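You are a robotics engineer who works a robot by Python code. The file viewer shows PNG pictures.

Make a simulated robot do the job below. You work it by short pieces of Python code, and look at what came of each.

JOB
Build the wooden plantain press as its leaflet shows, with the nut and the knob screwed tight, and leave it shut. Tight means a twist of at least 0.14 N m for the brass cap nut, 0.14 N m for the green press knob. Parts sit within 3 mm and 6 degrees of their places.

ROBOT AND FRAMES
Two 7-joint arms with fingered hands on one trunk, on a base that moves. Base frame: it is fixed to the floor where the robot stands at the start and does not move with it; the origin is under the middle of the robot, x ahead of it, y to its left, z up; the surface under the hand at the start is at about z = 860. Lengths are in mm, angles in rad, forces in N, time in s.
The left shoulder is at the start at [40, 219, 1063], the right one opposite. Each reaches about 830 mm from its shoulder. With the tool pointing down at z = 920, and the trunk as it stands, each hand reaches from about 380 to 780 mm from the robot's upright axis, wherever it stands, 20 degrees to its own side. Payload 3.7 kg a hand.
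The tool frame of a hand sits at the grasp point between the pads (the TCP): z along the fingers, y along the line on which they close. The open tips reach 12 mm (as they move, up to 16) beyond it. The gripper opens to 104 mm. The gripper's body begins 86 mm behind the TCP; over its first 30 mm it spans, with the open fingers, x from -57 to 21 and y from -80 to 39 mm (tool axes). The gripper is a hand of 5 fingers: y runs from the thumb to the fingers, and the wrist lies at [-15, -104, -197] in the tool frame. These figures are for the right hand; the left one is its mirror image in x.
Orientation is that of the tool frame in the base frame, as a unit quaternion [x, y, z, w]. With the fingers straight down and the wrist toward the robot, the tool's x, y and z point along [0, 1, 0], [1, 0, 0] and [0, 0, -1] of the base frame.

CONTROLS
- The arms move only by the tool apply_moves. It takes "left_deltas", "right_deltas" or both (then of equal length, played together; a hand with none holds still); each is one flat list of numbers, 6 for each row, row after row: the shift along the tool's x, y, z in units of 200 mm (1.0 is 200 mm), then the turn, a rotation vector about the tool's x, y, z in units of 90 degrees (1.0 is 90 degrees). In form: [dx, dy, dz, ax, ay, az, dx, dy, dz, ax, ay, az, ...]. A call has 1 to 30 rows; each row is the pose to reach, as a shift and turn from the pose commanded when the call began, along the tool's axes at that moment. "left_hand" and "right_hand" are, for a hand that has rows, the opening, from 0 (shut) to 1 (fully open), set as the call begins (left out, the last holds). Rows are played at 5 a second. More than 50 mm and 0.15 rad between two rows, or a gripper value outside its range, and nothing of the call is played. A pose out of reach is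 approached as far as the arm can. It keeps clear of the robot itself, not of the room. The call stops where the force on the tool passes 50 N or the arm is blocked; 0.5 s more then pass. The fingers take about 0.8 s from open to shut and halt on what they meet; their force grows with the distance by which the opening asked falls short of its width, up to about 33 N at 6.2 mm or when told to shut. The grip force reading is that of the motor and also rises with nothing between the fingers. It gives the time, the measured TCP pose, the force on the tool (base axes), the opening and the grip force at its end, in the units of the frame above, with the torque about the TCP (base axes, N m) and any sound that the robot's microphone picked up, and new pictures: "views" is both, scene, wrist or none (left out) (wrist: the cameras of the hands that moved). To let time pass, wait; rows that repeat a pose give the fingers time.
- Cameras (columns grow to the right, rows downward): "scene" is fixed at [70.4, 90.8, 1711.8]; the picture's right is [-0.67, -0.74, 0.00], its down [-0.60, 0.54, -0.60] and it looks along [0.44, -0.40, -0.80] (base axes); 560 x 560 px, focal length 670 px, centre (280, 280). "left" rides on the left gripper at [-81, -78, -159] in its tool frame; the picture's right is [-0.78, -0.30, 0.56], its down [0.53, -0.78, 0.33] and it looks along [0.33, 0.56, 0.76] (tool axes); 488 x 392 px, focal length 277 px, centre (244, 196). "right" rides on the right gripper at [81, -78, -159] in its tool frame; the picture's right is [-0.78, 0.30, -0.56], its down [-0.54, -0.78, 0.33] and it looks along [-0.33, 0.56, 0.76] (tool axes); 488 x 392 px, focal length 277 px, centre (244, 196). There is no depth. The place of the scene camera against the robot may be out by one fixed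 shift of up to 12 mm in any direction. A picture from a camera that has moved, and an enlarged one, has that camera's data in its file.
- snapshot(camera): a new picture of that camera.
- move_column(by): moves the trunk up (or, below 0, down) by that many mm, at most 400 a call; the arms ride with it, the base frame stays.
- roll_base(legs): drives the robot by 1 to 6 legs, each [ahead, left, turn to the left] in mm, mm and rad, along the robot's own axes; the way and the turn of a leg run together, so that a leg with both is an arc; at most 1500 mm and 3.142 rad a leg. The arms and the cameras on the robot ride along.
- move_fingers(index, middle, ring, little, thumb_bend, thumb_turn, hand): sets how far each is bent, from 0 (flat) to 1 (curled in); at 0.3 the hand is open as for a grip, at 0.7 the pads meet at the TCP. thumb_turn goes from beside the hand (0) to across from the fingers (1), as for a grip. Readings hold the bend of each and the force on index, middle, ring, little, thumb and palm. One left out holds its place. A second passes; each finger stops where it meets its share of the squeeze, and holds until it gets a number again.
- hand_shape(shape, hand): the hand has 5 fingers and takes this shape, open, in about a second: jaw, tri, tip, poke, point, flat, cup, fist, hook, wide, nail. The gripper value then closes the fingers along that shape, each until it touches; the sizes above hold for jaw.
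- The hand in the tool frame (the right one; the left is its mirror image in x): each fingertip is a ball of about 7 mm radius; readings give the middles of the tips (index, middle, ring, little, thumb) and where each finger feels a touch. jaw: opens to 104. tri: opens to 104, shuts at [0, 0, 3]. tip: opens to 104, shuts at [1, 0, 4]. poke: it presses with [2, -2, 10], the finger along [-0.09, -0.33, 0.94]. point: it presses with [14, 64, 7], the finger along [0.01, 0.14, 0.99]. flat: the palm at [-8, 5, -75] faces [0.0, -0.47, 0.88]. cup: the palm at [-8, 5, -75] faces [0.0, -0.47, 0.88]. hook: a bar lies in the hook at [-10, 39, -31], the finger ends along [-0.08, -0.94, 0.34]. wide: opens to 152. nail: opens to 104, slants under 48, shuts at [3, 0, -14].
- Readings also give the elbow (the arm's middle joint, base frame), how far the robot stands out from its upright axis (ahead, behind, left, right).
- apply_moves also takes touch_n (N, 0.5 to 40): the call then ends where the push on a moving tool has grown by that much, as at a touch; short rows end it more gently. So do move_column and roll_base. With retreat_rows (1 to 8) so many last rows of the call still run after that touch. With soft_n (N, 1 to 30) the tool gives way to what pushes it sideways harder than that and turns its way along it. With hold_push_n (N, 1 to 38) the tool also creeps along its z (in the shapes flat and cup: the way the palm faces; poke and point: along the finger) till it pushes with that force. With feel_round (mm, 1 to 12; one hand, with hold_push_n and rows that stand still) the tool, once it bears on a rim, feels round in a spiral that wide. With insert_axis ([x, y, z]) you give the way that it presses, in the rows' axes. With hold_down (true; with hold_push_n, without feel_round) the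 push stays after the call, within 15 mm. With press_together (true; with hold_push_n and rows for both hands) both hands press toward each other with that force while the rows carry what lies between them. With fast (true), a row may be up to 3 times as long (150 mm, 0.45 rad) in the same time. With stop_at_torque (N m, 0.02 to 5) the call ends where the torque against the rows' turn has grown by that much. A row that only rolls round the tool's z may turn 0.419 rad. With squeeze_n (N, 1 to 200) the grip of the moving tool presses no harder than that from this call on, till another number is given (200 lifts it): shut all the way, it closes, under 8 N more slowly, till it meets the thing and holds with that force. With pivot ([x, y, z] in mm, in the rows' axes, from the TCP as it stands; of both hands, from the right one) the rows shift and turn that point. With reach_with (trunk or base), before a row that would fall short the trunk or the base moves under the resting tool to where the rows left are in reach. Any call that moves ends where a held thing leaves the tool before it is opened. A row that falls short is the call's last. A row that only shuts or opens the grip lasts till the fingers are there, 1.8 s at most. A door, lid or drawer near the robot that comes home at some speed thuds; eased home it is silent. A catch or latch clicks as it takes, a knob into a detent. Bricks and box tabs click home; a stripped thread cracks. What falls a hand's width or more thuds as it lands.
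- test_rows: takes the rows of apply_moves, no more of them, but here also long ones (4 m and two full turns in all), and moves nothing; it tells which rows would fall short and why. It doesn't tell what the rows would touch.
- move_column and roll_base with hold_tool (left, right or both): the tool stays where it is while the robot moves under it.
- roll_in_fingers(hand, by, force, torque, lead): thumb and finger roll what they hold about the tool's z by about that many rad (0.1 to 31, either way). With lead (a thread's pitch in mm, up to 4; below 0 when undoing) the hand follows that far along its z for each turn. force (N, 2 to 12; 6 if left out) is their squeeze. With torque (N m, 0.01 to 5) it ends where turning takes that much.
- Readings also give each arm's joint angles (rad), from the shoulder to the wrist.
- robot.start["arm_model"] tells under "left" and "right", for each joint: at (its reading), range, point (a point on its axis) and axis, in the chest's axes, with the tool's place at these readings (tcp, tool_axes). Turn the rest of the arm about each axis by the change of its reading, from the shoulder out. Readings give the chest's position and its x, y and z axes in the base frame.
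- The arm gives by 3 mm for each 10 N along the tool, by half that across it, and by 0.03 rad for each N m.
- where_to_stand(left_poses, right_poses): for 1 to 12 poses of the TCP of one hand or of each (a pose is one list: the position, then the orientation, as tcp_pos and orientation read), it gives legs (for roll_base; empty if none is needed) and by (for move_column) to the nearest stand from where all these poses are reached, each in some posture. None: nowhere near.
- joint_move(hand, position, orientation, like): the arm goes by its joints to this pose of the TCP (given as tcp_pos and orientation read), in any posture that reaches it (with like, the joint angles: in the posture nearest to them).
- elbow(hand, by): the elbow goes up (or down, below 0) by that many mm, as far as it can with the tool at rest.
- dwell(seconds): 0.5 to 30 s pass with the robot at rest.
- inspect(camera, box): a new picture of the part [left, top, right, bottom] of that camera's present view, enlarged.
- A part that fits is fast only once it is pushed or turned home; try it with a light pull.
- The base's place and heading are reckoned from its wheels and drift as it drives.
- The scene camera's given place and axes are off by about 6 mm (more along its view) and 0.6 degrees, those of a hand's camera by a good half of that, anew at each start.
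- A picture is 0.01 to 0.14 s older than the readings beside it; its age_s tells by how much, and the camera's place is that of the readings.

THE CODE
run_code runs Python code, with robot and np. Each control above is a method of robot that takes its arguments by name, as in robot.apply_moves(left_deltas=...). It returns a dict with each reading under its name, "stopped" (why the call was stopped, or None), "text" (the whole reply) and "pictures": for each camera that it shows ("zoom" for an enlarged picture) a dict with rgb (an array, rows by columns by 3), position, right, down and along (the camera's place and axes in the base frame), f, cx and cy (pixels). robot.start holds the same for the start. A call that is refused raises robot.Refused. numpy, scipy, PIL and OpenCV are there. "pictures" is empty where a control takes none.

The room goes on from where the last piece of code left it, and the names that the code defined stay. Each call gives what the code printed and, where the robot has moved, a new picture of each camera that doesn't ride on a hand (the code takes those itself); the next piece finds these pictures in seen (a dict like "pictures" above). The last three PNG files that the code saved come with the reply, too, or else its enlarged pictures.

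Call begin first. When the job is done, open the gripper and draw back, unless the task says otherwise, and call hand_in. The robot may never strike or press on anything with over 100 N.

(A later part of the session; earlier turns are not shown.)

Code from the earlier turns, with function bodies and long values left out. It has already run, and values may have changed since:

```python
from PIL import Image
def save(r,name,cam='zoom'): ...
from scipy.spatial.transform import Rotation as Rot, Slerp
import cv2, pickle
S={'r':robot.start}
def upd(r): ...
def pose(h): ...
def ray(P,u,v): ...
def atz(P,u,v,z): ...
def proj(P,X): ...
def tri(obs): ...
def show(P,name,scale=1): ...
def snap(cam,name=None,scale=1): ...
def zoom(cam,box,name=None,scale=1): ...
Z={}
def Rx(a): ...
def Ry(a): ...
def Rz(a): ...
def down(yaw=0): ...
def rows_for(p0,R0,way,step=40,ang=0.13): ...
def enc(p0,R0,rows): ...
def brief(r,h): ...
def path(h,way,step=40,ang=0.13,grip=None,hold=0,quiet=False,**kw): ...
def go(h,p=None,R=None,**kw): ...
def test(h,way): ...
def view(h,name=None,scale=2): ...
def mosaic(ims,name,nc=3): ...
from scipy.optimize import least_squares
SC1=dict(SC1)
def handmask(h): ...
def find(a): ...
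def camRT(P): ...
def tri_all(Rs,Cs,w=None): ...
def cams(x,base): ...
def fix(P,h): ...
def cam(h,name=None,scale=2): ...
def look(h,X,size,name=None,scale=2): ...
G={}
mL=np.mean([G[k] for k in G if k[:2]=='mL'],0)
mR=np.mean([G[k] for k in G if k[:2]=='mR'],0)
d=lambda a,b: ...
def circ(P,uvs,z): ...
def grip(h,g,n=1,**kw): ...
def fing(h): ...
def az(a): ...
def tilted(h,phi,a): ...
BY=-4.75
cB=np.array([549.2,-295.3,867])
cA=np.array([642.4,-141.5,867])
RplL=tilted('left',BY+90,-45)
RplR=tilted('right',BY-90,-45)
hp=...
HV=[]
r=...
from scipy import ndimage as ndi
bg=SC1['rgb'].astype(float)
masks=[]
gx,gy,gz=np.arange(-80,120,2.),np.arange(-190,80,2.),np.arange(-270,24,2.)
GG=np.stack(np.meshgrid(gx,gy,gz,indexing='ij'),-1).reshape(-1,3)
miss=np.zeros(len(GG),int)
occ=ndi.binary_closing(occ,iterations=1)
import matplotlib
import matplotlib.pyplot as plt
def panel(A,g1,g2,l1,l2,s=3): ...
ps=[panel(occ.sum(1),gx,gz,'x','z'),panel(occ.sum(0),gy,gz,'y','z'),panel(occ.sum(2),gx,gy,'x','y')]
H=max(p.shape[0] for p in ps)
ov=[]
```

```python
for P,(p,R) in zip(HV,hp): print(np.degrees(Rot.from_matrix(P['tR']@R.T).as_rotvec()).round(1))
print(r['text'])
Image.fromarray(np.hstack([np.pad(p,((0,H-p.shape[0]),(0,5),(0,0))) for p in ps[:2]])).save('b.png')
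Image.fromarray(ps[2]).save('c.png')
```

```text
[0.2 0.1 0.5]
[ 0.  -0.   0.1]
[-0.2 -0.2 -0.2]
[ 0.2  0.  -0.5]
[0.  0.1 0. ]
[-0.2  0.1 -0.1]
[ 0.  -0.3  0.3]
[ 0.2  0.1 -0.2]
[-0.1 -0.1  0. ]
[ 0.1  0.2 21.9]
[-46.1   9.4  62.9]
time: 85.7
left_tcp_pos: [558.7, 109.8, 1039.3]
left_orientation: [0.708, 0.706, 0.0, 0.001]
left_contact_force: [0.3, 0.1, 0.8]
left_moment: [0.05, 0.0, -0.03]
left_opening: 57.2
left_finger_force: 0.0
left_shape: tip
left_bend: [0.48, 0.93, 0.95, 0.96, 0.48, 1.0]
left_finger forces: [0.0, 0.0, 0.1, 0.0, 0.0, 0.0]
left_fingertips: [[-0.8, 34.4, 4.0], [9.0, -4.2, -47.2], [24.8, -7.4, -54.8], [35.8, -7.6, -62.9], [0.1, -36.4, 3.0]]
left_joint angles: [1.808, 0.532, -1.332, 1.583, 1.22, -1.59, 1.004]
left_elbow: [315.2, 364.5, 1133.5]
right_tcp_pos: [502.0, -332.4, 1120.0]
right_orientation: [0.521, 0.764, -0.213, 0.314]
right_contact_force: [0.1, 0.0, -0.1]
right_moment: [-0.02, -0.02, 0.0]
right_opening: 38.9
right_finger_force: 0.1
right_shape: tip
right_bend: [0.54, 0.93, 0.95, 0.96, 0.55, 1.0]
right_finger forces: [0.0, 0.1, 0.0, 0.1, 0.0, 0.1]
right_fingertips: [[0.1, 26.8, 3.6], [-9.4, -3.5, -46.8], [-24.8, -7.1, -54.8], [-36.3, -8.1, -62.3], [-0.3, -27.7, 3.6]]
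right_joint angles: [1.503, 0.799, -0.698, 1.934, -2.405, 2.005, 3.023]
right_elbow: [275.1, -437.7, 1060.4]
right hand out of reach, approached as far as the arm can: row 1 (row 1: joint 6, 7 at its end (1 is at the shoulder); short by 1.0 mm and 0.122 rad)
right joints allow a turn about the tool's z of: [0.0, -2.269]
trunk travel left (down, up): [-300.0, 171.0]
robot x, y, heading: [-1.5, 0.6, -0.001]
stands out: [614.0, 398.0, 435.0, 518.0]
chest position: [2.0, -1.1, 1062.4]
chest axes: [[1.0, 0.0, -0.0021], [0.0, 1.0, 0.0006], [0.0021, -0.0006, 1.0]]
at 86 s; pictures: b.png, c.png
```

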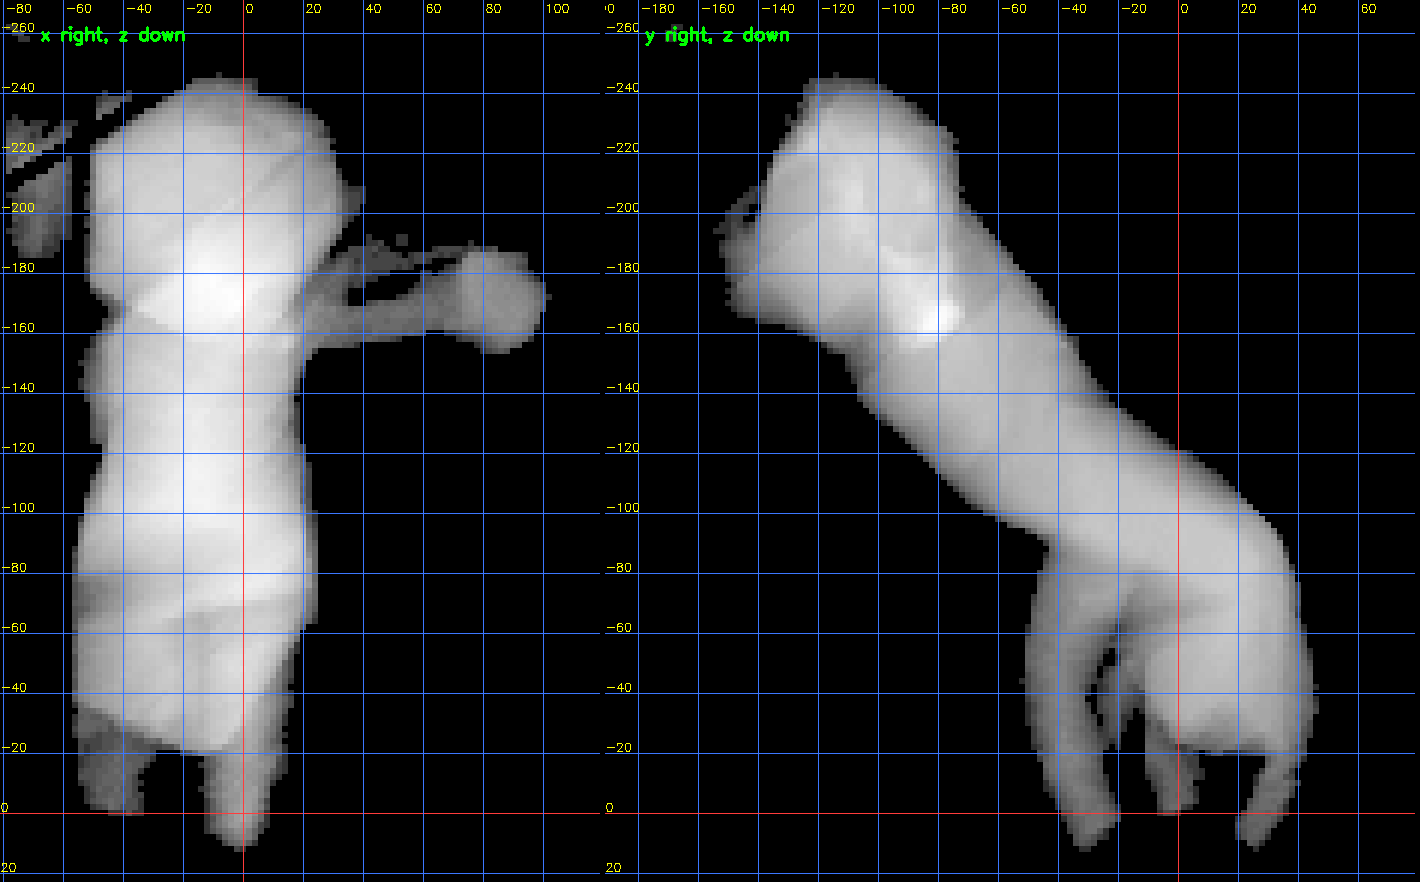

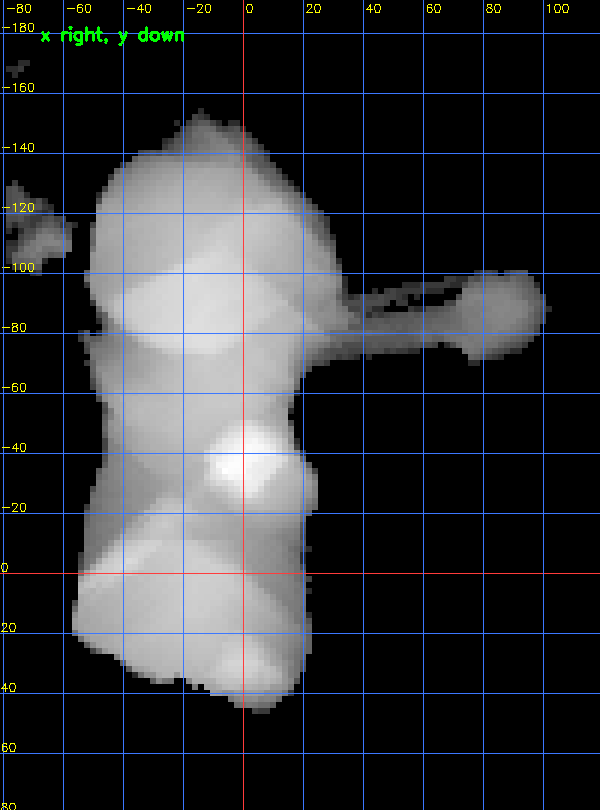

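```python
def extra(r):
    for l in r['text'].split('\n'):
        k=l.split(':')[0]
        if k.startswith(('left_','right_','time','trunk travel','robot x','stands out','chest','left joints allow','right joints allow')): continue
        if l.strip(): print('   !!',l)
def brief(r,h):
    print(h,'t=%.1f'%r['time'],'pos',r[h+'_tcp_pos'],'F',r[h+'_contact_force'],'M',r[h+'_moment'],'open',r[h+'_opening'],'ff',r[h+'_finger_force'],'q',np.round(r[h+'_joint angles'],2).tolist()); extra(r)
def path(h,way,step=40,ang=0.13,grip=None,hold=0,quiet=False,**kw):
    p0,R0=pose(h); rows=rows_for(p0,R0,way,step,ang); rows+= [rows[-1]]*hold
    while rows:
        p0,R0=pose(h); ch=rows[:30]; rows=rows[30:]
        a={h+'_deltas':enc(p0,R0,ch)}
        if grip is not None: a[h+'_hand']=float(grip)
        r=upd(robot.apply_moves(**a,**kw))
        if r['stopped'] or 'out of reach' in r['text']: break
    brief(r,h); p1,R1=pose(h)
    if not quiet: print('   err',np.round(p1-np.array(way[-1][0]),1),'ang',np.round(np.degrees(Rot.from_matrix(R1@way[-1][1].T).as_rotvec()),2))
    if 'out of reach' in r['text']: raise RuntimeError('fell short')
    return r
def jm(h,p,R,like=None):
    kw={} if like is None else dict(like=[float(v) for v in like])
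    r=upd(robot.joint_move(hand=h,position=[float(v) for v in p],orientation=Rot.from_matrix(R).as_quat().tolist(),**kw)); brief(r,h); return r
AM=robot.start['arm_model']
def fk(h,q,chest=None):
    m=AM[h]; R=np.eye(3); t=np.zeros(3); pts=[];axs=[]
    for i in range(7):
        a=np.array(m['axis'][i]);a/=np.linalg.norm(a);p=np.array(m['point'][i]); pts.append(R@p+t); axs.append(R@a)
        Ri=Rot.from_rotvec(a*(q[i]-m['at'][i])).as_matrix(); t=R@(p-Ri@p)+t; R=R@Ri
    c=np.array(S['r']['chest position']) if chest is None else np.array(chest)
    return R@np.array(m['tcp'])+t+c, R@np.array(m['tool_axes']).T, np.array(pts)+c, np.array(axs)
def ik(h,p,R,q0,chest=None):
    rg=np.array(AM[h]['range']); q0=np.clip(q0,rg[:,0]+1e-3,rg[:,1]-1e-3)
    def f(q):
        a,b,_,_=fk(h,q,chest); return np.r_[a-p,200*Rot.from_matrix(b@R.T).as_rotvec(),1.0*(q-q0)]
    s=least_squares(f,q0,bounds=(rg[:,0],rg[:,1])); return s.x,np.linalg.norm(s.fun[:6])
print(fk('right',S['r']['right_joint angles'])[0])
QR0=[1.9,0.9,-1.0,1.8,1.4,-1.8,0.6]
jm('right',[480,-340,1120],down(0),QR0)
lab,n=ndi.label(occ); big=lab==np.argmax(np.bincount(lab.ravel())[1:])+1
surf=big&~ndi.binary_erosion(big); HP=GG[surf.ravel()]
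HP=HP[~((HP[:,0]<-25)&(HP[:,2]>-20))]; HP=HP[~((HP[:,0]<-25)&(HP[:,1]<-12)&(HP[:,2]>-50))]
print(len(HP))
def hand_pts(h,p,R): return np.array(p)+(HP*([-1,1,1] if h=='left' else 1))@R.T
```

```text
[ 500.553 -330.038 1123.929]
right t=93.0 pos [480.1, -339.1, 1119.4] F [0.4, -0.1, 0.3] M [0.02, -0.03, 0.05] open 38.9 ff 0.0 q [1.78, 1.03, -0.96, 1.67, 1.37, -1.81, 0.54]
16558
at 93 s; pictures: scene
```

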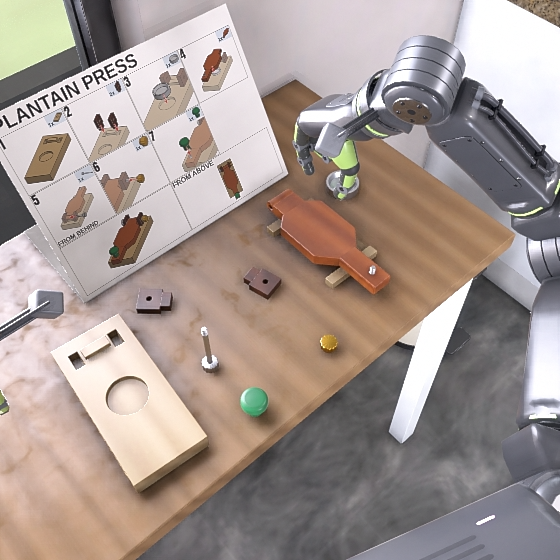

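```python
SCf=fix(SC1,'scene')
lf=[atz(SCf,289,175,860),atz(SCf,86,303,860)]; print(lf)
print('knob',tri([(Z['Sknob'],452,482),(Z['Lknob'],385,368)]), atz(Z['Sknob'],463,772,860))
print('nut',tri([(Z['Rnut'],150,303),(Z['Lnut'],760,446),(Z['Snut'],428,608)]))
def sbox(c,yaw,half):
    c=np.array(c,float);Rm=Rz(yaw)
    def f(X):
        q=np.abs((X-c)@Rm)-half; return np.linalg.norm(np.maximum(q,0),axis=1)+np.minimum(q.max(1),0)
    return f
def scyl(c,r,z0,z1):
    def f(X):
        q=np.c_[np.linalg.norm(X[:,:2]-c,axis=1)-r,np.abs(X[:,2]-(z0+z1)/2)-(z1-z0)/2]; return np.linalg.norm(np.maximum(q,0),axis=1)+np.minimum(q.max(1),0)
    return f
HC=(mL+mR)/2
W=dict(table=sbox([650,-200,840],0,[300,490,20]),base=sbox([525.4,-23.4,875],BY,[120,55,15]),block=sbox([*HC[:2],894],BY,[8,20,4]),
 bolt=scyl([494.5,-143.1],4,860,964),bolthead=scyl([494.5,-143.1],12,860,874),knob=scyl([396,-142],19.5,860,900),nut=scyl([404,-292],13,860,878),
 lever=sbox([543,-420,877],0,[125,48,17]),stud=scyl([441,-418],4,890,910),cup=scyl([620,-534.5],29,860,877),
 leaflet=sbox([(lf[0][0]+lf[1][0])/2+50,(lf[0][1]+lf[1][1])/2,1000],np.degrees(np.arctan2(*(lf[1]-lf[0])[1::-1]))-90,[50,215,140]),
 cA=sbox([637,-147,867],46.6,[26,19,7]),cB=sbox([556.5,-293.5,867],14.2,[26,19,7]))
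def clear(h,p,R,zmax=-15,lim=60,skip=()):
    X=hand_pts(h,p,R); m=HP[:,2]<zmax; out={}
    for k,f in W.items():
        if k in skip: continue
        dd=f(X[m]); i=dd.argmin()
        if dd[i]<lim: out[k]=(round(float(dd[i])),HP[m][i].astype(int).tolist())
    print('  clear',out)
for a in (35,40,45,50):
    print('a',a)
    for ph in (14.2,-20,-40): 
        print(' pick',ph,end='');clear('right',cB+[0,0,3],tilted('right',ph,a),skip=['cB'])
    for m in (mL,mR):
        print(' place',end='');clear('right',m+[0,0,20],tilted('right',BY-90,a-90))
```

```text
[array([ 707.681, -487.809,  860.   ]), array([711.259, -67.706, 860.   ])]
knob (array([ 400.03 , -147.632,  896.351]), [[2.1, -3.4], [-0.1, 3.2]]) [ 391.963 -140.153  860.   ]
nut (array([ 403.884, -291.835,  877.139]), [[0.7, -2.7], [3.9, 1.4], [-0.1, -2.8]])
a 35
 pick 14.2  clear {'table': (15, [14, 34, -16]), 'lever': (23, [2, -52, -44]), 'stud': (42, [88, -92, -154])}
 pick -20  clear {'table': (15, [14, 34, -16]), 'lever': (36, [2, -50, -30])}
 pick -40  clear {'table': (15, [14, 34, -16]), 'lever': (46, [-6, -44, -16])}
 place  clear {'table': (17, [-54, 4, -20]), 'base': (-13, [-54, 4, -20]), 'block': (-4, [-38, -4, -26]), 'bolt': (8, [-42, -94, -156]), 'cA': (42, [-56, 20, -72])}
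 place  clear {'table': (17, [-54, 4, -20]), 'base': (12, [-30, -10, -20]), 'block': (37, [0, -26, -16]), 'bolt': (21, [-10, -90, -124]), 'leaflet': (59, [8, 46, -34]), 'cA': (13, [-56, 20, -38])}
a 40
 pick 14.2  clear {'table': (13, [14, 34, -16]), 'lever': (21, [2, -52, -44]), 'stud': (34, [80, -92, -154])}
 pick -20  clear {'table': (13, [14, 34, -16]), 'lever': (37, [2, -50, -30])}
 pick -40  clear {'table': (13, [14, 34, -16]), 'lever': (47, [-6, -44, -16])}
 place  clear {'table': (22, [-54, 4, -20]), 'base': (-8, [-54, 4, -20]), 'block': (-4, [-38, -4, -20]), 'bolt': (16, [-46, -92, -158]), 'cA': (48, [-56, 20, -58])}
 place  clear {'table': (22, [-54, 4, -20]), 'base': (15, [-30, -10, -20]), 'block': (37, [0, -26, -16]), 'bolt': (22, [-16, -88, -122]), 'leaflet': (59, [8, 46, -34]), 'cA': (18, [-56, 14, -28])}
a 45
 pick 14.2  clear {'table': (11, [14, 34, -16]), 'lever': (19, [2, -52, -44]), 'stud': (29, [80, -92, -154])}
 pick -20  clear {'table': (11, [14, 34, -16]), 'nut': (53, [88, -80, -156]), 'lever': (37, [2, -48, -22])}
 pick -40  clear {'table': (11, [14, 34, -16]), 'nut': (59, [84, -90, -154]), 'lever': (48, [-6, -44, -16])}
 place  clear {'table': (26, [-54, 4, -20]), 'base': (-4, [-54, 4, -20]), 'block': (-3, [-44, -2, -22]), 'bolt': (27, [-48, -88, -154]), 'cA': (52, [-56, 20, -54])}
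 place  clear {'table': (26, [-54, 4, -20]), 'base': (17, [-32, -10, -20]), 'block': (37, [0, -26, -16]), 'bolt': (26, [-18, -82, -116]), 'leaflet': (59, [8, 46, -34]), 'cA': (21, [-56, 14, -28])}
a 50
 pick 14.2  clear {'table': (10, [14, 34, -16]), 'nut': (57, [22, 22, -88]), 'lever': (17, [84, -92, -154]), 'stud': (28, [56, -88, -160])}
 pick -20  clear {'table': (10, [14, 34, -16]), 'nut': (45, [88, -80, -156]), 'lever': (38, [2, -48, -22])}
 pick -40  clear {'table': (10, [14, 34, -16]), 'nut': (52, [80, -92, -154]), 'lever': (48, [-6, -44, -16])}
 place  clear {'table': (31, [-54, 4, -20]), 'base': (1, [-54, 4, -20]), 'block': (-2, [-46, -4, -20]), 'bolt': (36, [-54, -78, -142]), 'cA': (56, [-56, 20, -44])}
 place  clear {'table': (31, [-54, 4, -20]), 'base': (20, [-32, -10, -20]), 'block': (37, [0, -26, -16]), 'bolt': (30, [-26, -80, -118]), 'leaflet': (59, [8, 46, -34]), 'cA': (25, [-56, 12, -26])}
at 93 s; pictures: none, as the robot has not moved
```

```python
W['knob']=scyl([399,-147],19.5,860,900)
RpB=tilted('right',14.2,45)
test('right',[(cB+[-20,0,170],down(60)),(cB+[0,0,150],RpB),(cB,RpB),(cB+[0,0,170],RpB),([580,-220,1060],down(50)),(mR+[0,0,150],RplR),(mR+[0,0,18],RplR)])
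test('left',[([600,-60,1020],down(-70)),(cA+[0,0,100],down(-133)),(cA,down(-133))])
test('left',[([600,-60,1020],down(-43)),(cA,down(-43))])
test('left',[([560,110,1000],tilted('left',30,45)),([560,110,867],tilted('left',30,45)),([560,110,1000],tilted('left',30,45)),(mL+[0,0,100],RplL),(mL+[0,0,18],RplL)])
```

```text
every row is in reach
right fingertips at the last pose, as now bent (base frame): [[635.0, -62.0, 906.0], [600.0, -102.0, 935.0], [596.0, -118.0, 930.0], [594.0, -131.0, 927.0], [580.0, -58.0, 906.0]]
left hand would fall short: row 2, 3 (row 2: the arm is stretched; short by 88.0 mm and 0.908 rad; no clear posture reaches the last pose from here; it does with the base 200.0 mm ahead and 0.0 to the left; with reach_with the robot looks for a place from which the rows are in reach)
left fingertips at the last pose, as now bent (base frame): [[620.0, -165.0, 863.0], [654.0, -143.0, 914.0], [668.0, -152.0, 922.0], [676.0, -159.0, 929.0], [670.0, -113.0, 864.0]]
every row is in reach
left fingertips at the last pose, as now bent (base frame): [[670.0, -165.0, 863.0], [648.0, -131.0, 914.0], [656.0, -117.0, 922.0], [663.0, -108.0, 929.0], [618.0, -115.0, 864.0]]
every row is in reach
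left fingertips at the last pose, as now bent (base frame): [[649.0, -5.0, 906.0], [613.0, 41.0, 935.0], [612.0, 58.0, 929.0], [612.0, 71.0, 927.0], [577.0, 2.0, 906.0]]
at 93 s; pictures: scene
```

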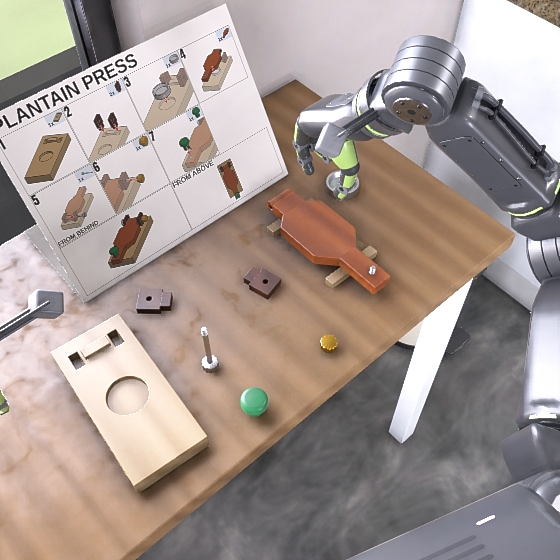

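```python
path('right',[(cB+[-20,0,170],down(60)),(cB+[0,0,150],RpB)],grip=0.55)
PIN=np.array([0,0,3.5])
tB=az(14.2); gB=cB+tB*1.0+[0,0,1.5]
go('right',gB-RpB@PIN+[0,0,40],RpB,step=20,hold=1)
print(S['r']['right_elbow']); fing('right')
def tips(h):
    p,R=pose(h); return p+np.array(S['r'][h+'_fingertips'])@R.T
print(tips('right')[[0,4]], tips('right')[[0,4]].mean(0),gB)
P=cam('right','a.png')
```

```text
right t=97.0 pos [549.2, -297.1, 1016.9] F [-0.7, 0.0, -0.4] M [-0.03, -0.01, -0.01] open 56.1 ff 0.1 q [1.21, 1.05, -0.67, 1.52, 1.94, -1.35, -1.66]
   err [ 0.  -1.8 -0.1] ang [-0.08 -0.28  0.17]
right t=98.5 pos [547.2, -293.7, 911.3] F [0.1, 0.4, -1.2] M [-0.01, -0.01, -0.02] open 56.1 ff 0.0 q [0.93, 1.11, -0.69, 1.6, 1.96, -1.14, -1.82]
   err [-0.6  2.   0.3] ang [ 0.05 -0.06  0.12]
[170.7, -499.0, 985.3]
  right tip open 56.1 ff 0.0 bend [0.48, 0.93, 0.95, 0.96, 0.5, 1.0] forces [0.0, 0.1, 0.0, 0.1, 0.0, 0.0] 
    tips [[-0.4, 35.3, 4.1], [-9.4, -3.5, -46.8], [-24.8, -7.1, -54.8], [-36.3, -8.1, -62.3], [-0.2, -35.9, 2.6]] stopped None
[[ 541.552 -258.708  908.706]
 [ 558.002 -327.993  909.586]] [ 549.777 -293.35   909.146] [ 550.169 -295.055  868.5  ]
at 99 s; pictures: scene, a.png
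```

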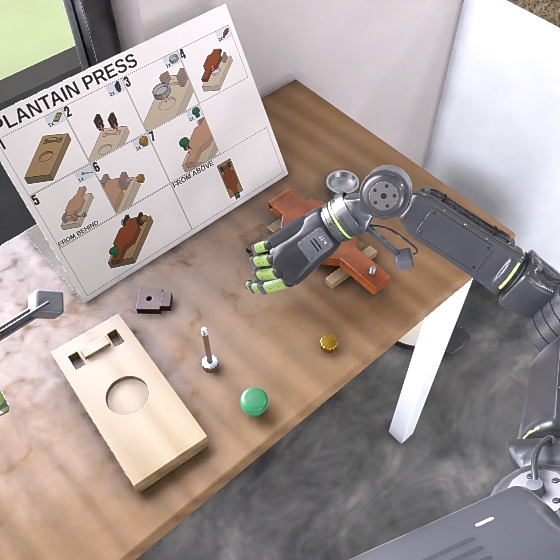

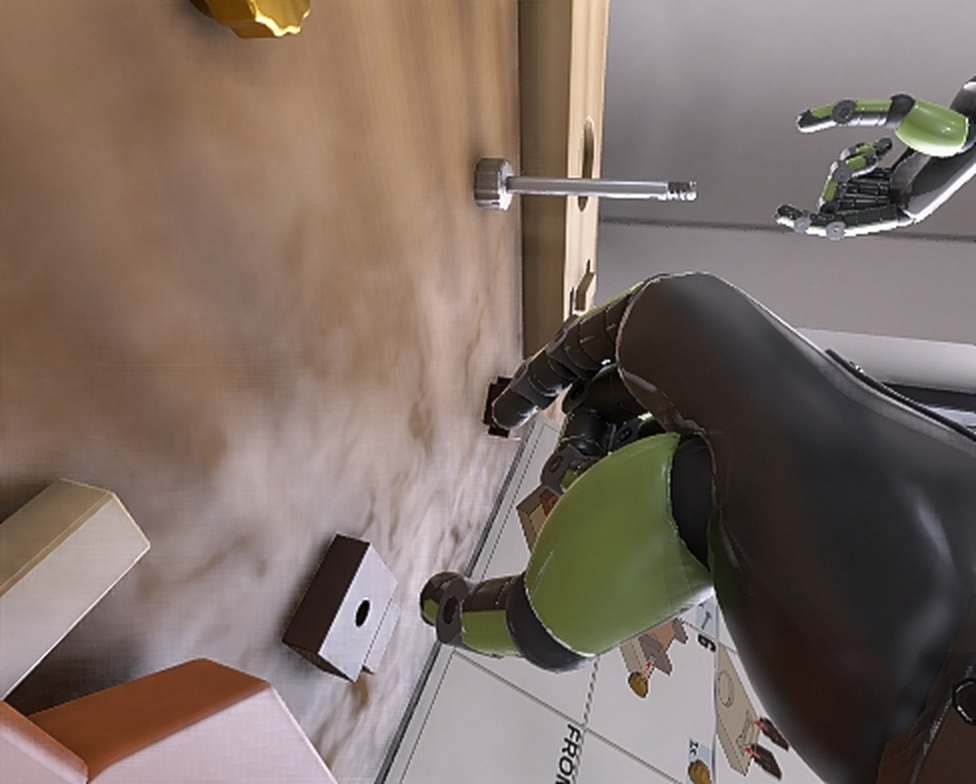

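```python
def rel(h,dp=(0,0,0),dR=None,**kw):
    p,R=pose(h); return go(h,p+np.array(dp,float),R if dR is None else dR@R,**kw)
rel('right',[0.3,-1.3,-28],step=10,touch_n=4)
print(tips('right')[[0,4]].mean(0))
P=cam('right'); print(P['tp2'])
m=tips('right')[[0,4]].mean(0)+(P['tp2']-P['tp'])
rel('right',gB-m,step=4,touch_n=3)
print(tips('right')[[0,4]])
Q=look('right',cB,130,'a.png'); print(Q['tp2'])
```

```text
right t=100.2 pos [546.3, -295.0, 883.2] F [-0.2, -0.6, 0.0] M [0.05, 0.0, 0.01] open 56.1 ff 0.0 q [0.87, 1.1, -0.68, 1.58, 1.96, -1.09, -1.88]
   err [-1.2  0.  -0.1] ang [0. 0. 0.]
[ 548.877 -294.65   881.046]
[ 546.722 -295.884  883.326]
right t=101.4 pos [548.7, -295.8, 872.1] F [0.9, -0.5, 0.8] M [-0.01, 0.0, 0.0] open 56.1 ff 0.1 q [0.84, 1.1, -0.68, 1.58, 1.96, -1.08, -1.91]
   err [ 1.5 -1.3  1.6] ang [0. 0. 0.]
[[ 543.052 -260.808  869.506]
 [ 559.502 -330.093  870.386]]
[ 548.344 -296.489  871.25 ]
at 101 s; pictures: scene, a.png
```

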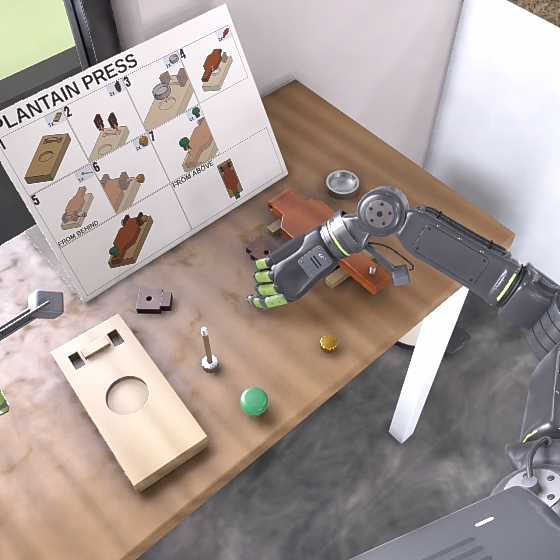

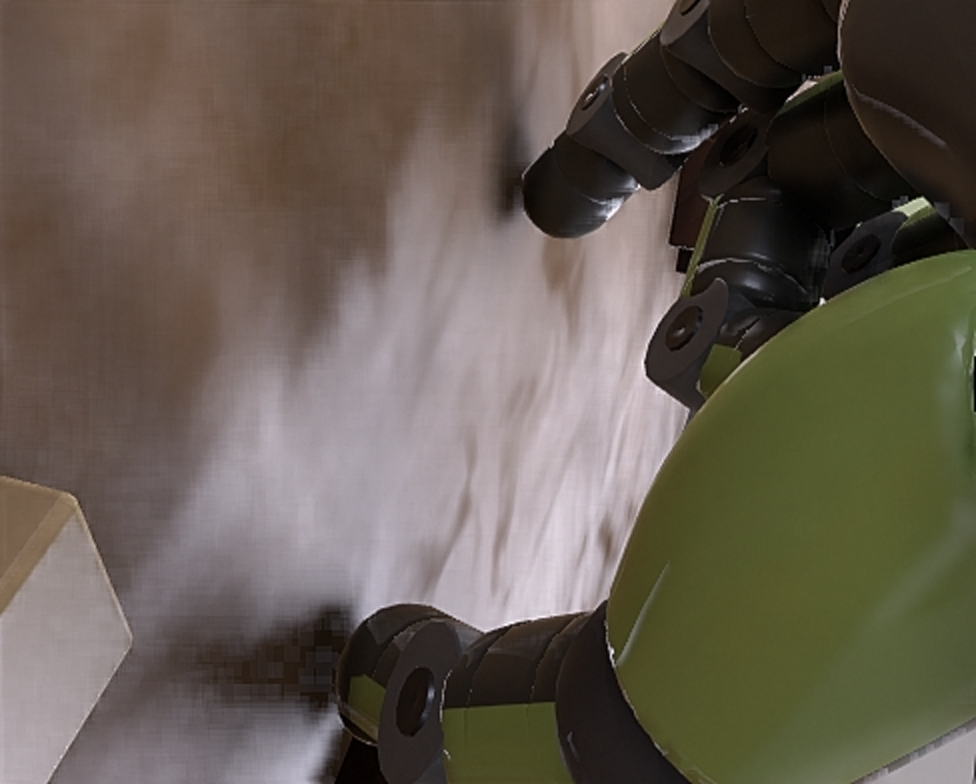

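```python
Q2=look('scene',[570,-315,870],200,'a.png')
P2=cam('right','b.png')
print(proj(P2,cB)*2, proj(Q2,cB+[0,0,7]), proj(SCf,cB+[0,0,7]))
print(atz(SCf,265,281,874), atz(SCf,262,247,874))
print(P2['position'],P2['along'],S['r']['robot x, y, heading'])
```

```text
[478.862 489.103] [554.922 680.441] [265.435 281.557]
[ 550.464 -295.498  874.   ] [ 605.249 -336.448  874.   ]
[ 408.283 -411.98   922.168] [ 0.612  0.731 -0.303] [-1.5, 0.6, -0.001]
at 101 s; pictures: a.png, b.png
```

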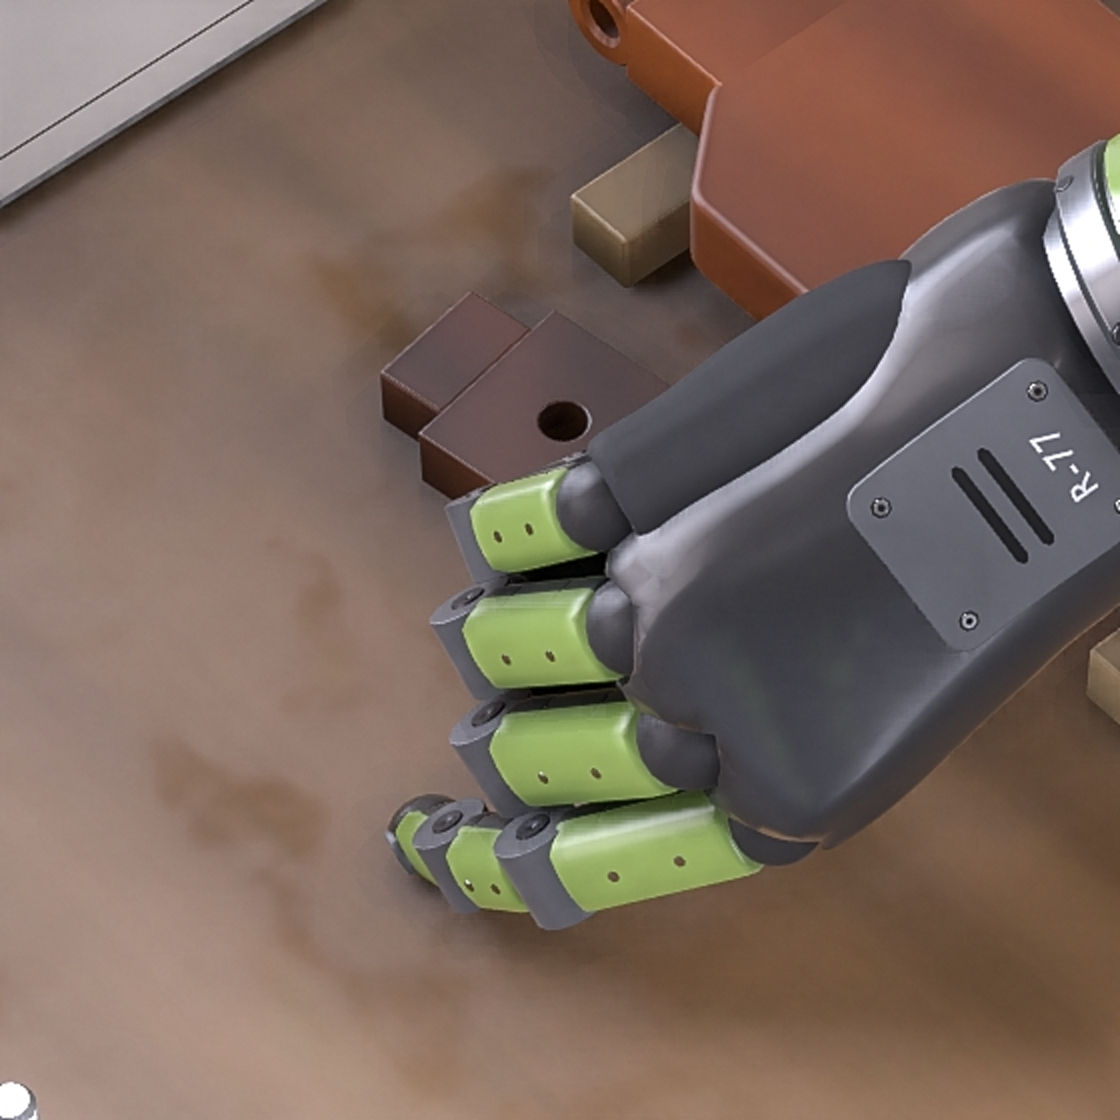

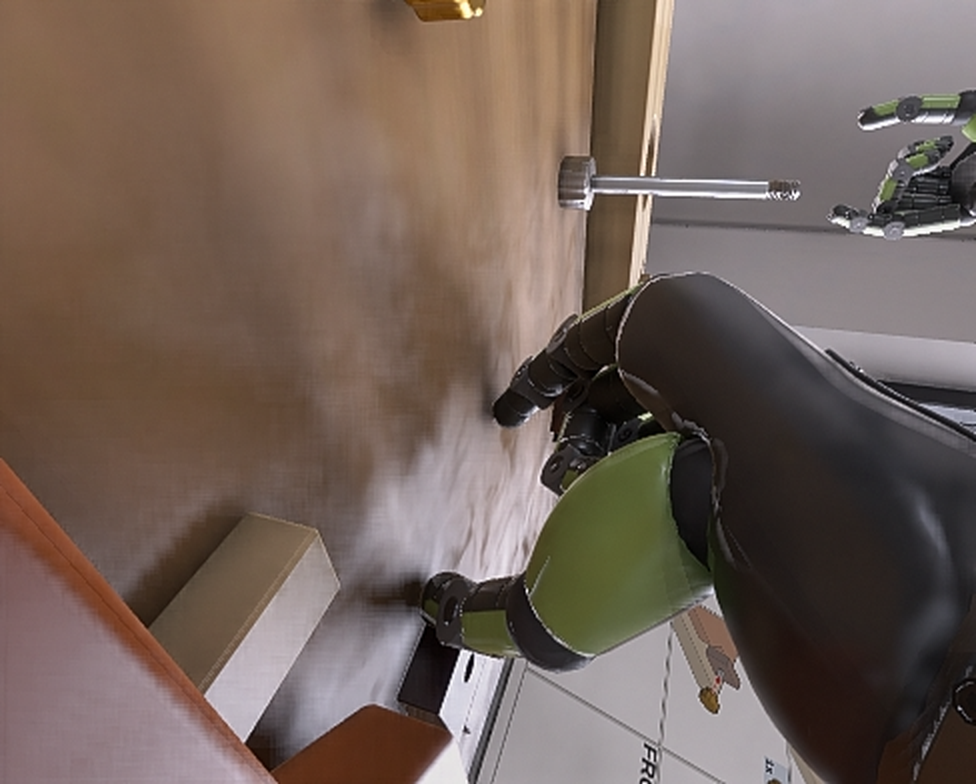

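```python
P3=dict(P2); P3['position']=P2['position']+np.array([547.2,-293.7,911.3])-P2['tp']
print('t=99 hole',atz(P3,362/2,612/2,874),'corners',atz(P3,370/2,542/2,874),atz(P3,322/2,668/2,874))
print('t=100',P['tp']); show(P,'a.png',2)
print('now',atz(Q2,564,421,874),atz(Q2,419,435,874),atz(Q2,555,311,874))
print(r['text'][-600:]); print(S['r']['text'])
```

```text
t=99 hole [ 579.291 -330.505  874.   ] corners [ 558.979 -316.177  874.   ] [ 573.994 -353.119  874.   ]
t=100 [ 546.3 -295.   883.2]
now [ 592.044 -334.54   874.   ] [ 607.06  -312.908  874.   ] [ 612.646 -350.213  874.   ]
3, -8.1, -62.3], [-0.3, -27.7, 3.6]]
right_joint angles: [1.503, 0.799, -0.698, 1.934, -2.405, 2.005, 3.023]
right_elbow: [275.1, -437.7, 1060.4]
right hand out of reach, approached as far as the arm can: row 1 (row 1: joint 6, 7 at its end (1 is at the shoulder); short by 1.0 mm and 0.122 rad)
right joints allow a turn about the tool's z of: [0.0, -2.269]
trunk travel left (down, up): [-300.0, 171.0]
robot x, y, heading: [-1.5, 0.6, -0.001]
stands out: [614.0, 398.0, 435.0, 518.0]
chest position: [2.0, -1.1, 1062.4]
chest axes: [[1.0, 0.0, -0.0021], [0.0, 1.0, 0.0006], [0.0021, -0.0006, 1.0]]
time: 101.4
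left_tcp_pos: [558.7, 109.3, 1039.3]
left_orientation: [0.708, 0.706, 0.0, 0.001]
left_contact_force: [-0.1, 0.0, 0.0]
left_moment: [0.01, -0.03, -0.02]
left_opening: 57.2
left_finger_force: 0.0
left_shape: tip
left_bend: [0.48, 0.93, 0.95, 0.96, 0.48, 1.0]
left_finger forces: [0.0, 0.0, 0.0, 0.0, 0.0, 0.0]
left_fingertips: [[-0.8, 34.4, 4.0], [9.0, -4.2, -47.2], [24.8, -7.4, -54.8], [35.8, -7.6, -62.9], [0.1, -36.4, 3.0]]
left_joint angles: [1.808, 0.532, -1.333, 1.583, 1.22, -1.588, 1.004]
left_elbow: [313.9, 363.5, 1135.2]
right_tcp_pos: [548.7, -295.8, 872.1]
right_orientation: [-0.115, 0.916, 0.048, 0.38]
right_contact_force: [0.9, -0.5, 0.8]
right_moment: [-0.01, 0.0, 0.0]
right_opening: 56.1
right_finger_force: 0.1
right_shape: tip
right_bend: [0.48, 0.93, 0.95, 0.96, 0.5, 1.0]
right_finger forces: [0.0, 0.0, 0.0, 0.0, 0.3, 0.0]
right_fingertips: [[-0.4, 35.3, 4.1], [-9.4, -3.5, -46.8], [-24.8, -7.1, -54.8], [-36.3, -8.1, -62.3], [-0.2, -35.9, 2.6]]
right_joint angles: [0.838, 1.1, -0.684, 1.576, 1.958, -1.079, -1.906]
right_elbow: [166.7, -495.9, 969.0]
right joints allow a turn about the tool's z of: [1.047, -2.094]
trunk travel left (down, up): [-300.0, 171.0]
robot x, y, heading: [-1.5, 0.6, -0.001]
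stands out: [614.0, 398.0, 434.0, 568.0]
chest position: [0.9, -1.6, 1062.5]
chest axes: [[1.0, 0.0, -0.0019], [0.0, 1.0, 0.0011], [0.0019, -0.0011, 1.0]]
at 101 s; pictures: a.png
```

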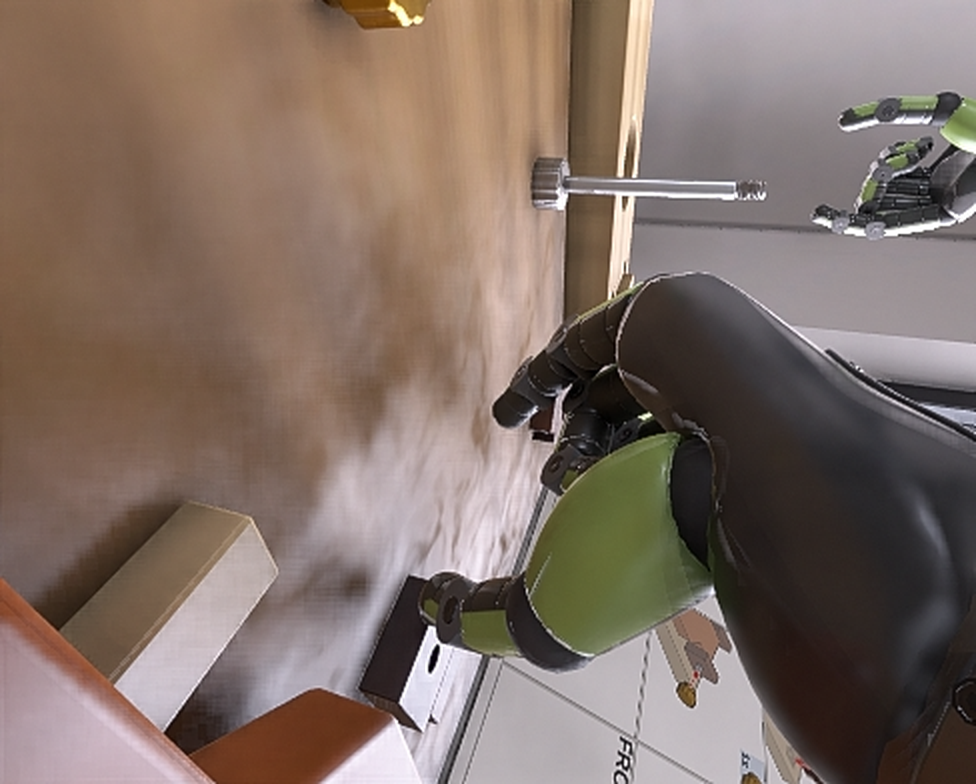

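```python
rel('right',[-4,0,0],step=4)
rel('right',[0,0,120],step=25)
go('right',[500,-400,1050],down(10))
Z['RcB']=look('right',[595,-334,870],120,'a.png')
Z['ScB']=look('scene',[595,-334,870],120,'b.png')
```

```text
right t=102.0 pos [546.2, -296.1, 871.8] F [-0.6, 0.4, 0.9] M [0.01, -0.04, -0.01] open 56.1 ff 0.1 q [0.83, 1.11, -0.68, 1.59, 1.96, -1.07, -1.9]
   err [ 1.5 -0.3 -0.3] ang [0. 0. 0.]
right t=103.4 pos [545.5, -296.0, 990.9] F [0.1, 0.0, -0.2] M [0.01, -0.01, 0.02] open 56.1 ff 0.1 q [1.12, 1.08, -0.65, 1.56, 1.94, -1.3, -1.7]
   err [-0.7  0.1 -0.9] ang [-0.17  0.13  0.05]
right t=106.7 pos [499.0, -398.6, 1050.5] F [0.2, -0.3, -0.5] M [-0.03, -0.08, -0.02] open 56.1 ff 0.0 q [1.46, 1.15, -0.78, 1.6, 1.4, -1.63, 0.19]
   err [-1.   1.4  0.5] ang [ 0.13  0.34 -0.02]
at 107 s; pictures: scene, a.png, b.png
```

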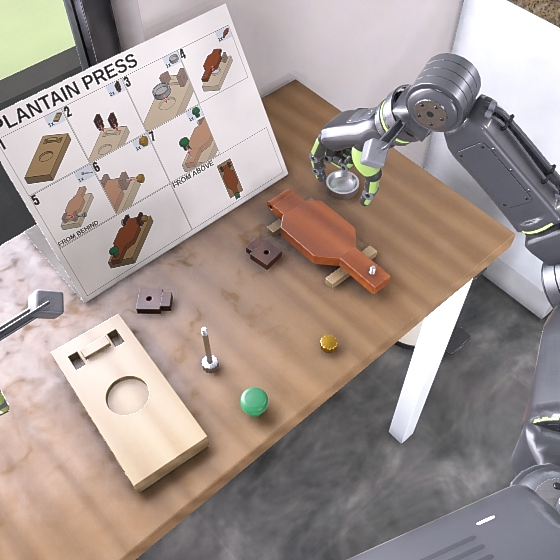

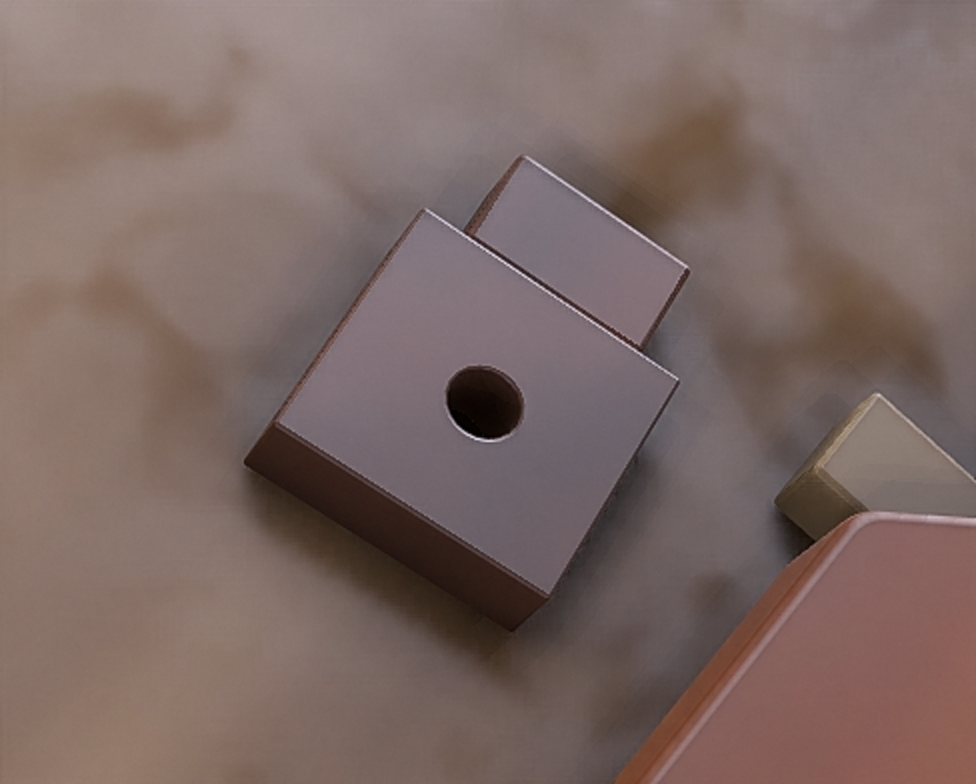

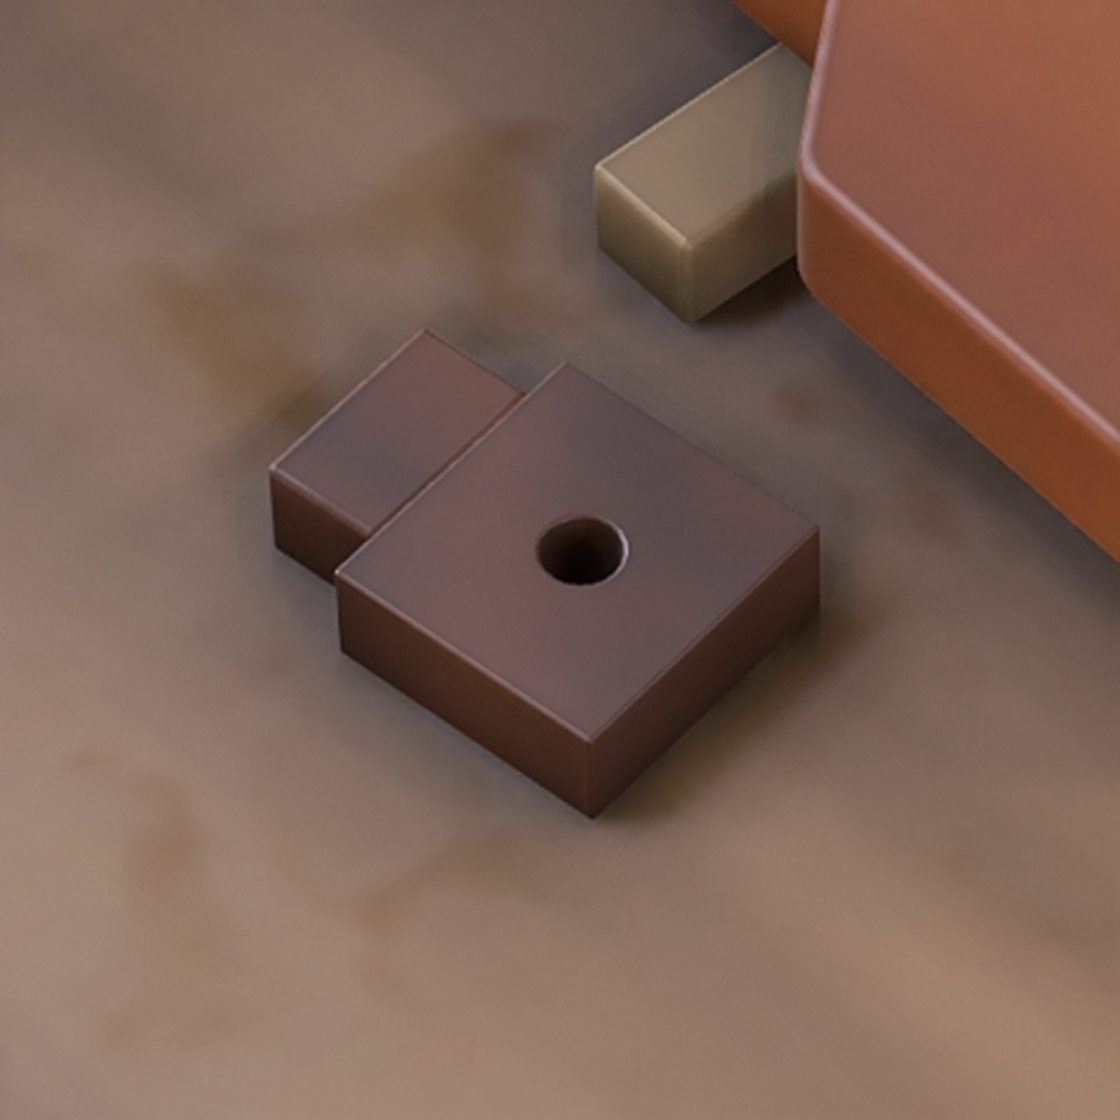

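```python
A,B=Z['RcB'],Z['ScB']
for k,(a,b) in dict(s1=((424,209),(335,574)),s2=((680,382),(566,361)),h1=((277,422),(591,741)),h2=((550,597),(819,528)),t2=((689,270),(424,330)),t1=((523,155),(271,467)),hole=((485,403),(583,551))).items():
    X,res=tri([(A,*a),(B,*b)]); G['cB'+k]=X; print(k,X.round(1),res)
ax=(G['cBs1']+G['cBs2']-G['cBh1']-G['cBh2']);ax/=np.linalg.norm(ax); phB=np.degrees(np.arctan2(ax[1],ax[0])); print(phB,d('cBt1','cBt2'))
cB=np.r_[G['cBhole'][:2],867]
def boxedges(lo,hi):
    E=[]
    for a in range(3):
        b,c=[i for i in range(3) if i!=a]
        for vb in (lo[b],hi[b]):
            for vc in (lo[c],hi[c]):
                p=np.zeros(3);q=np.zeros(3);p[a]=lo[a];q[a]=hi[a];p[b]=q[b]=vb;p[c]=q[c]=vc;E.append((p,q))
    return E
def ring(c,ax,r,n=24):
    ax=np.array(ax,float);ax/=np.linalg.norm(ax); u=np.cross(ax,[.3,.5,.81]);u/=np.linalg.norm(u);v=np.cross(ax,u)
    Q=[np.array(c)+r*(u*np.cos(t)+v*np.sin(t)) for t in np.linspace(0,2*np.pi,n+1)]; return list(zip(Q[:-1],Q[1:]))
CHE=boxedges([-17.7,-18.7,-7],[18.2,18.7,7])+boxedges([18.2,-12.7,-6.8],[33.2,12.7,6.8])+ring([0,0,7],[0,0,1],5)+ring([0,0,-7],[0,0,1],5)
def draw(P,items,name=None):
    im=P['rgb'].copy()
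    for it in items:
        E,p,R=it[:3]; col=it[3] if len(it)>3 else (0,255,255)
        for a,b in E:
            uv=proj(P,np.array([p+R@a,p+R@b]))-0.5
            if np.abs(uv).max()<1e4: cv2.line(im,tuple((uv[0]*16).astype(int).tolist()),tuple((uv[1]*16).astype(int).tolist()),col,1,cv2.LINE_AA,4)
    if name: Image.fromarray(im).save(name)
    return im
def bright(P,g=0.6):
    P=dict(P); P['rgb']=(255*(P['rgb']/255.)**g).astype(np.uint8); return P
gB=cB+az(phB)*7.7+[0,0,1.5]
Rv=Rot.from_rotvec(az(phB)*np.radians(-10)).as_matrix()@down(phB)
clear('right',gB-Rv@PIN,Rv,skip=['cB'])
go('right',gB-Rv@PIN+[0,0,100],Rv,grip=0.68)
go('right',gB-Rv@PIN+[0,0,35],Rv,step=15,hold=1)
Q=look('right',cB+[0,0,20],170); draw(Q,[(CHE,cB,Rz(phB))],'a.png'); print(Q['tp2'],tips('right')[[0,4]],gB)
```

```text
s1 [ 607.3 -313.4  872.8] [[2.3, -2.8], [2.6, 3.3]]
s2 [ 612.8 -350.7  873.2] [[2.7, -3.3], [3.1, 4.0]]
h1 [ 572.  -318.7  873.6] [[1.4, -2.2], [2.0, 2.0]]
h2 [ 577.7 -355.7  873.2] [[1.3, -2.1], [2.0, 1.9]]
t2 [ 626.6 -342.2  872.9] [[2.6, -2.9], [2.7, 3.9]]
t1 [ 622.5 -317.3  873.5] [[2.9, -3.2], [2.9, 4.1]]
hole [ 591.7 -334.6  873.8] [[1.6, -2.2], [2.0, 2.2]]
8.380366073967702 25.2
  clear {'table': (25, [14, 34, -16]), 'lever': (5, [-42, -8, -20])}
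right t=108.0 pos [599.4, -333.0, 972.1] F [0.7, 0.3, 0.3] M [0.01, -0.01, 0.02] open 69.9 ff 0.0 q [1.41, 0.87, -0.97, 1.49, 1.03, -1.48, 0.28]
   err [ 0.2 -0.1  0.2] ang [-0.08 -0.1  -0.15]
right t=109.5 pos [600.6, -333.5, 906.4] F [-0.4, -0.3, -0.2] M [-0.01, -0.01, 0.02] open 69.9 ff 0.0 q [1.34, 0.92, -1.06, 1.53, 1.02, -1.34, 0.34]
   err [ 1.4 -0.6 -0.5] ang [ 0.17 -0.15  0.02]
[ 600.562 -332.866  906.548] [[ 642.699 -327.603  903.537]
 [ 558.256 -340.355  903.432]] [ 599.293 -333.518  868.5  ]
at 110 s; pictures: scene, a.png
```

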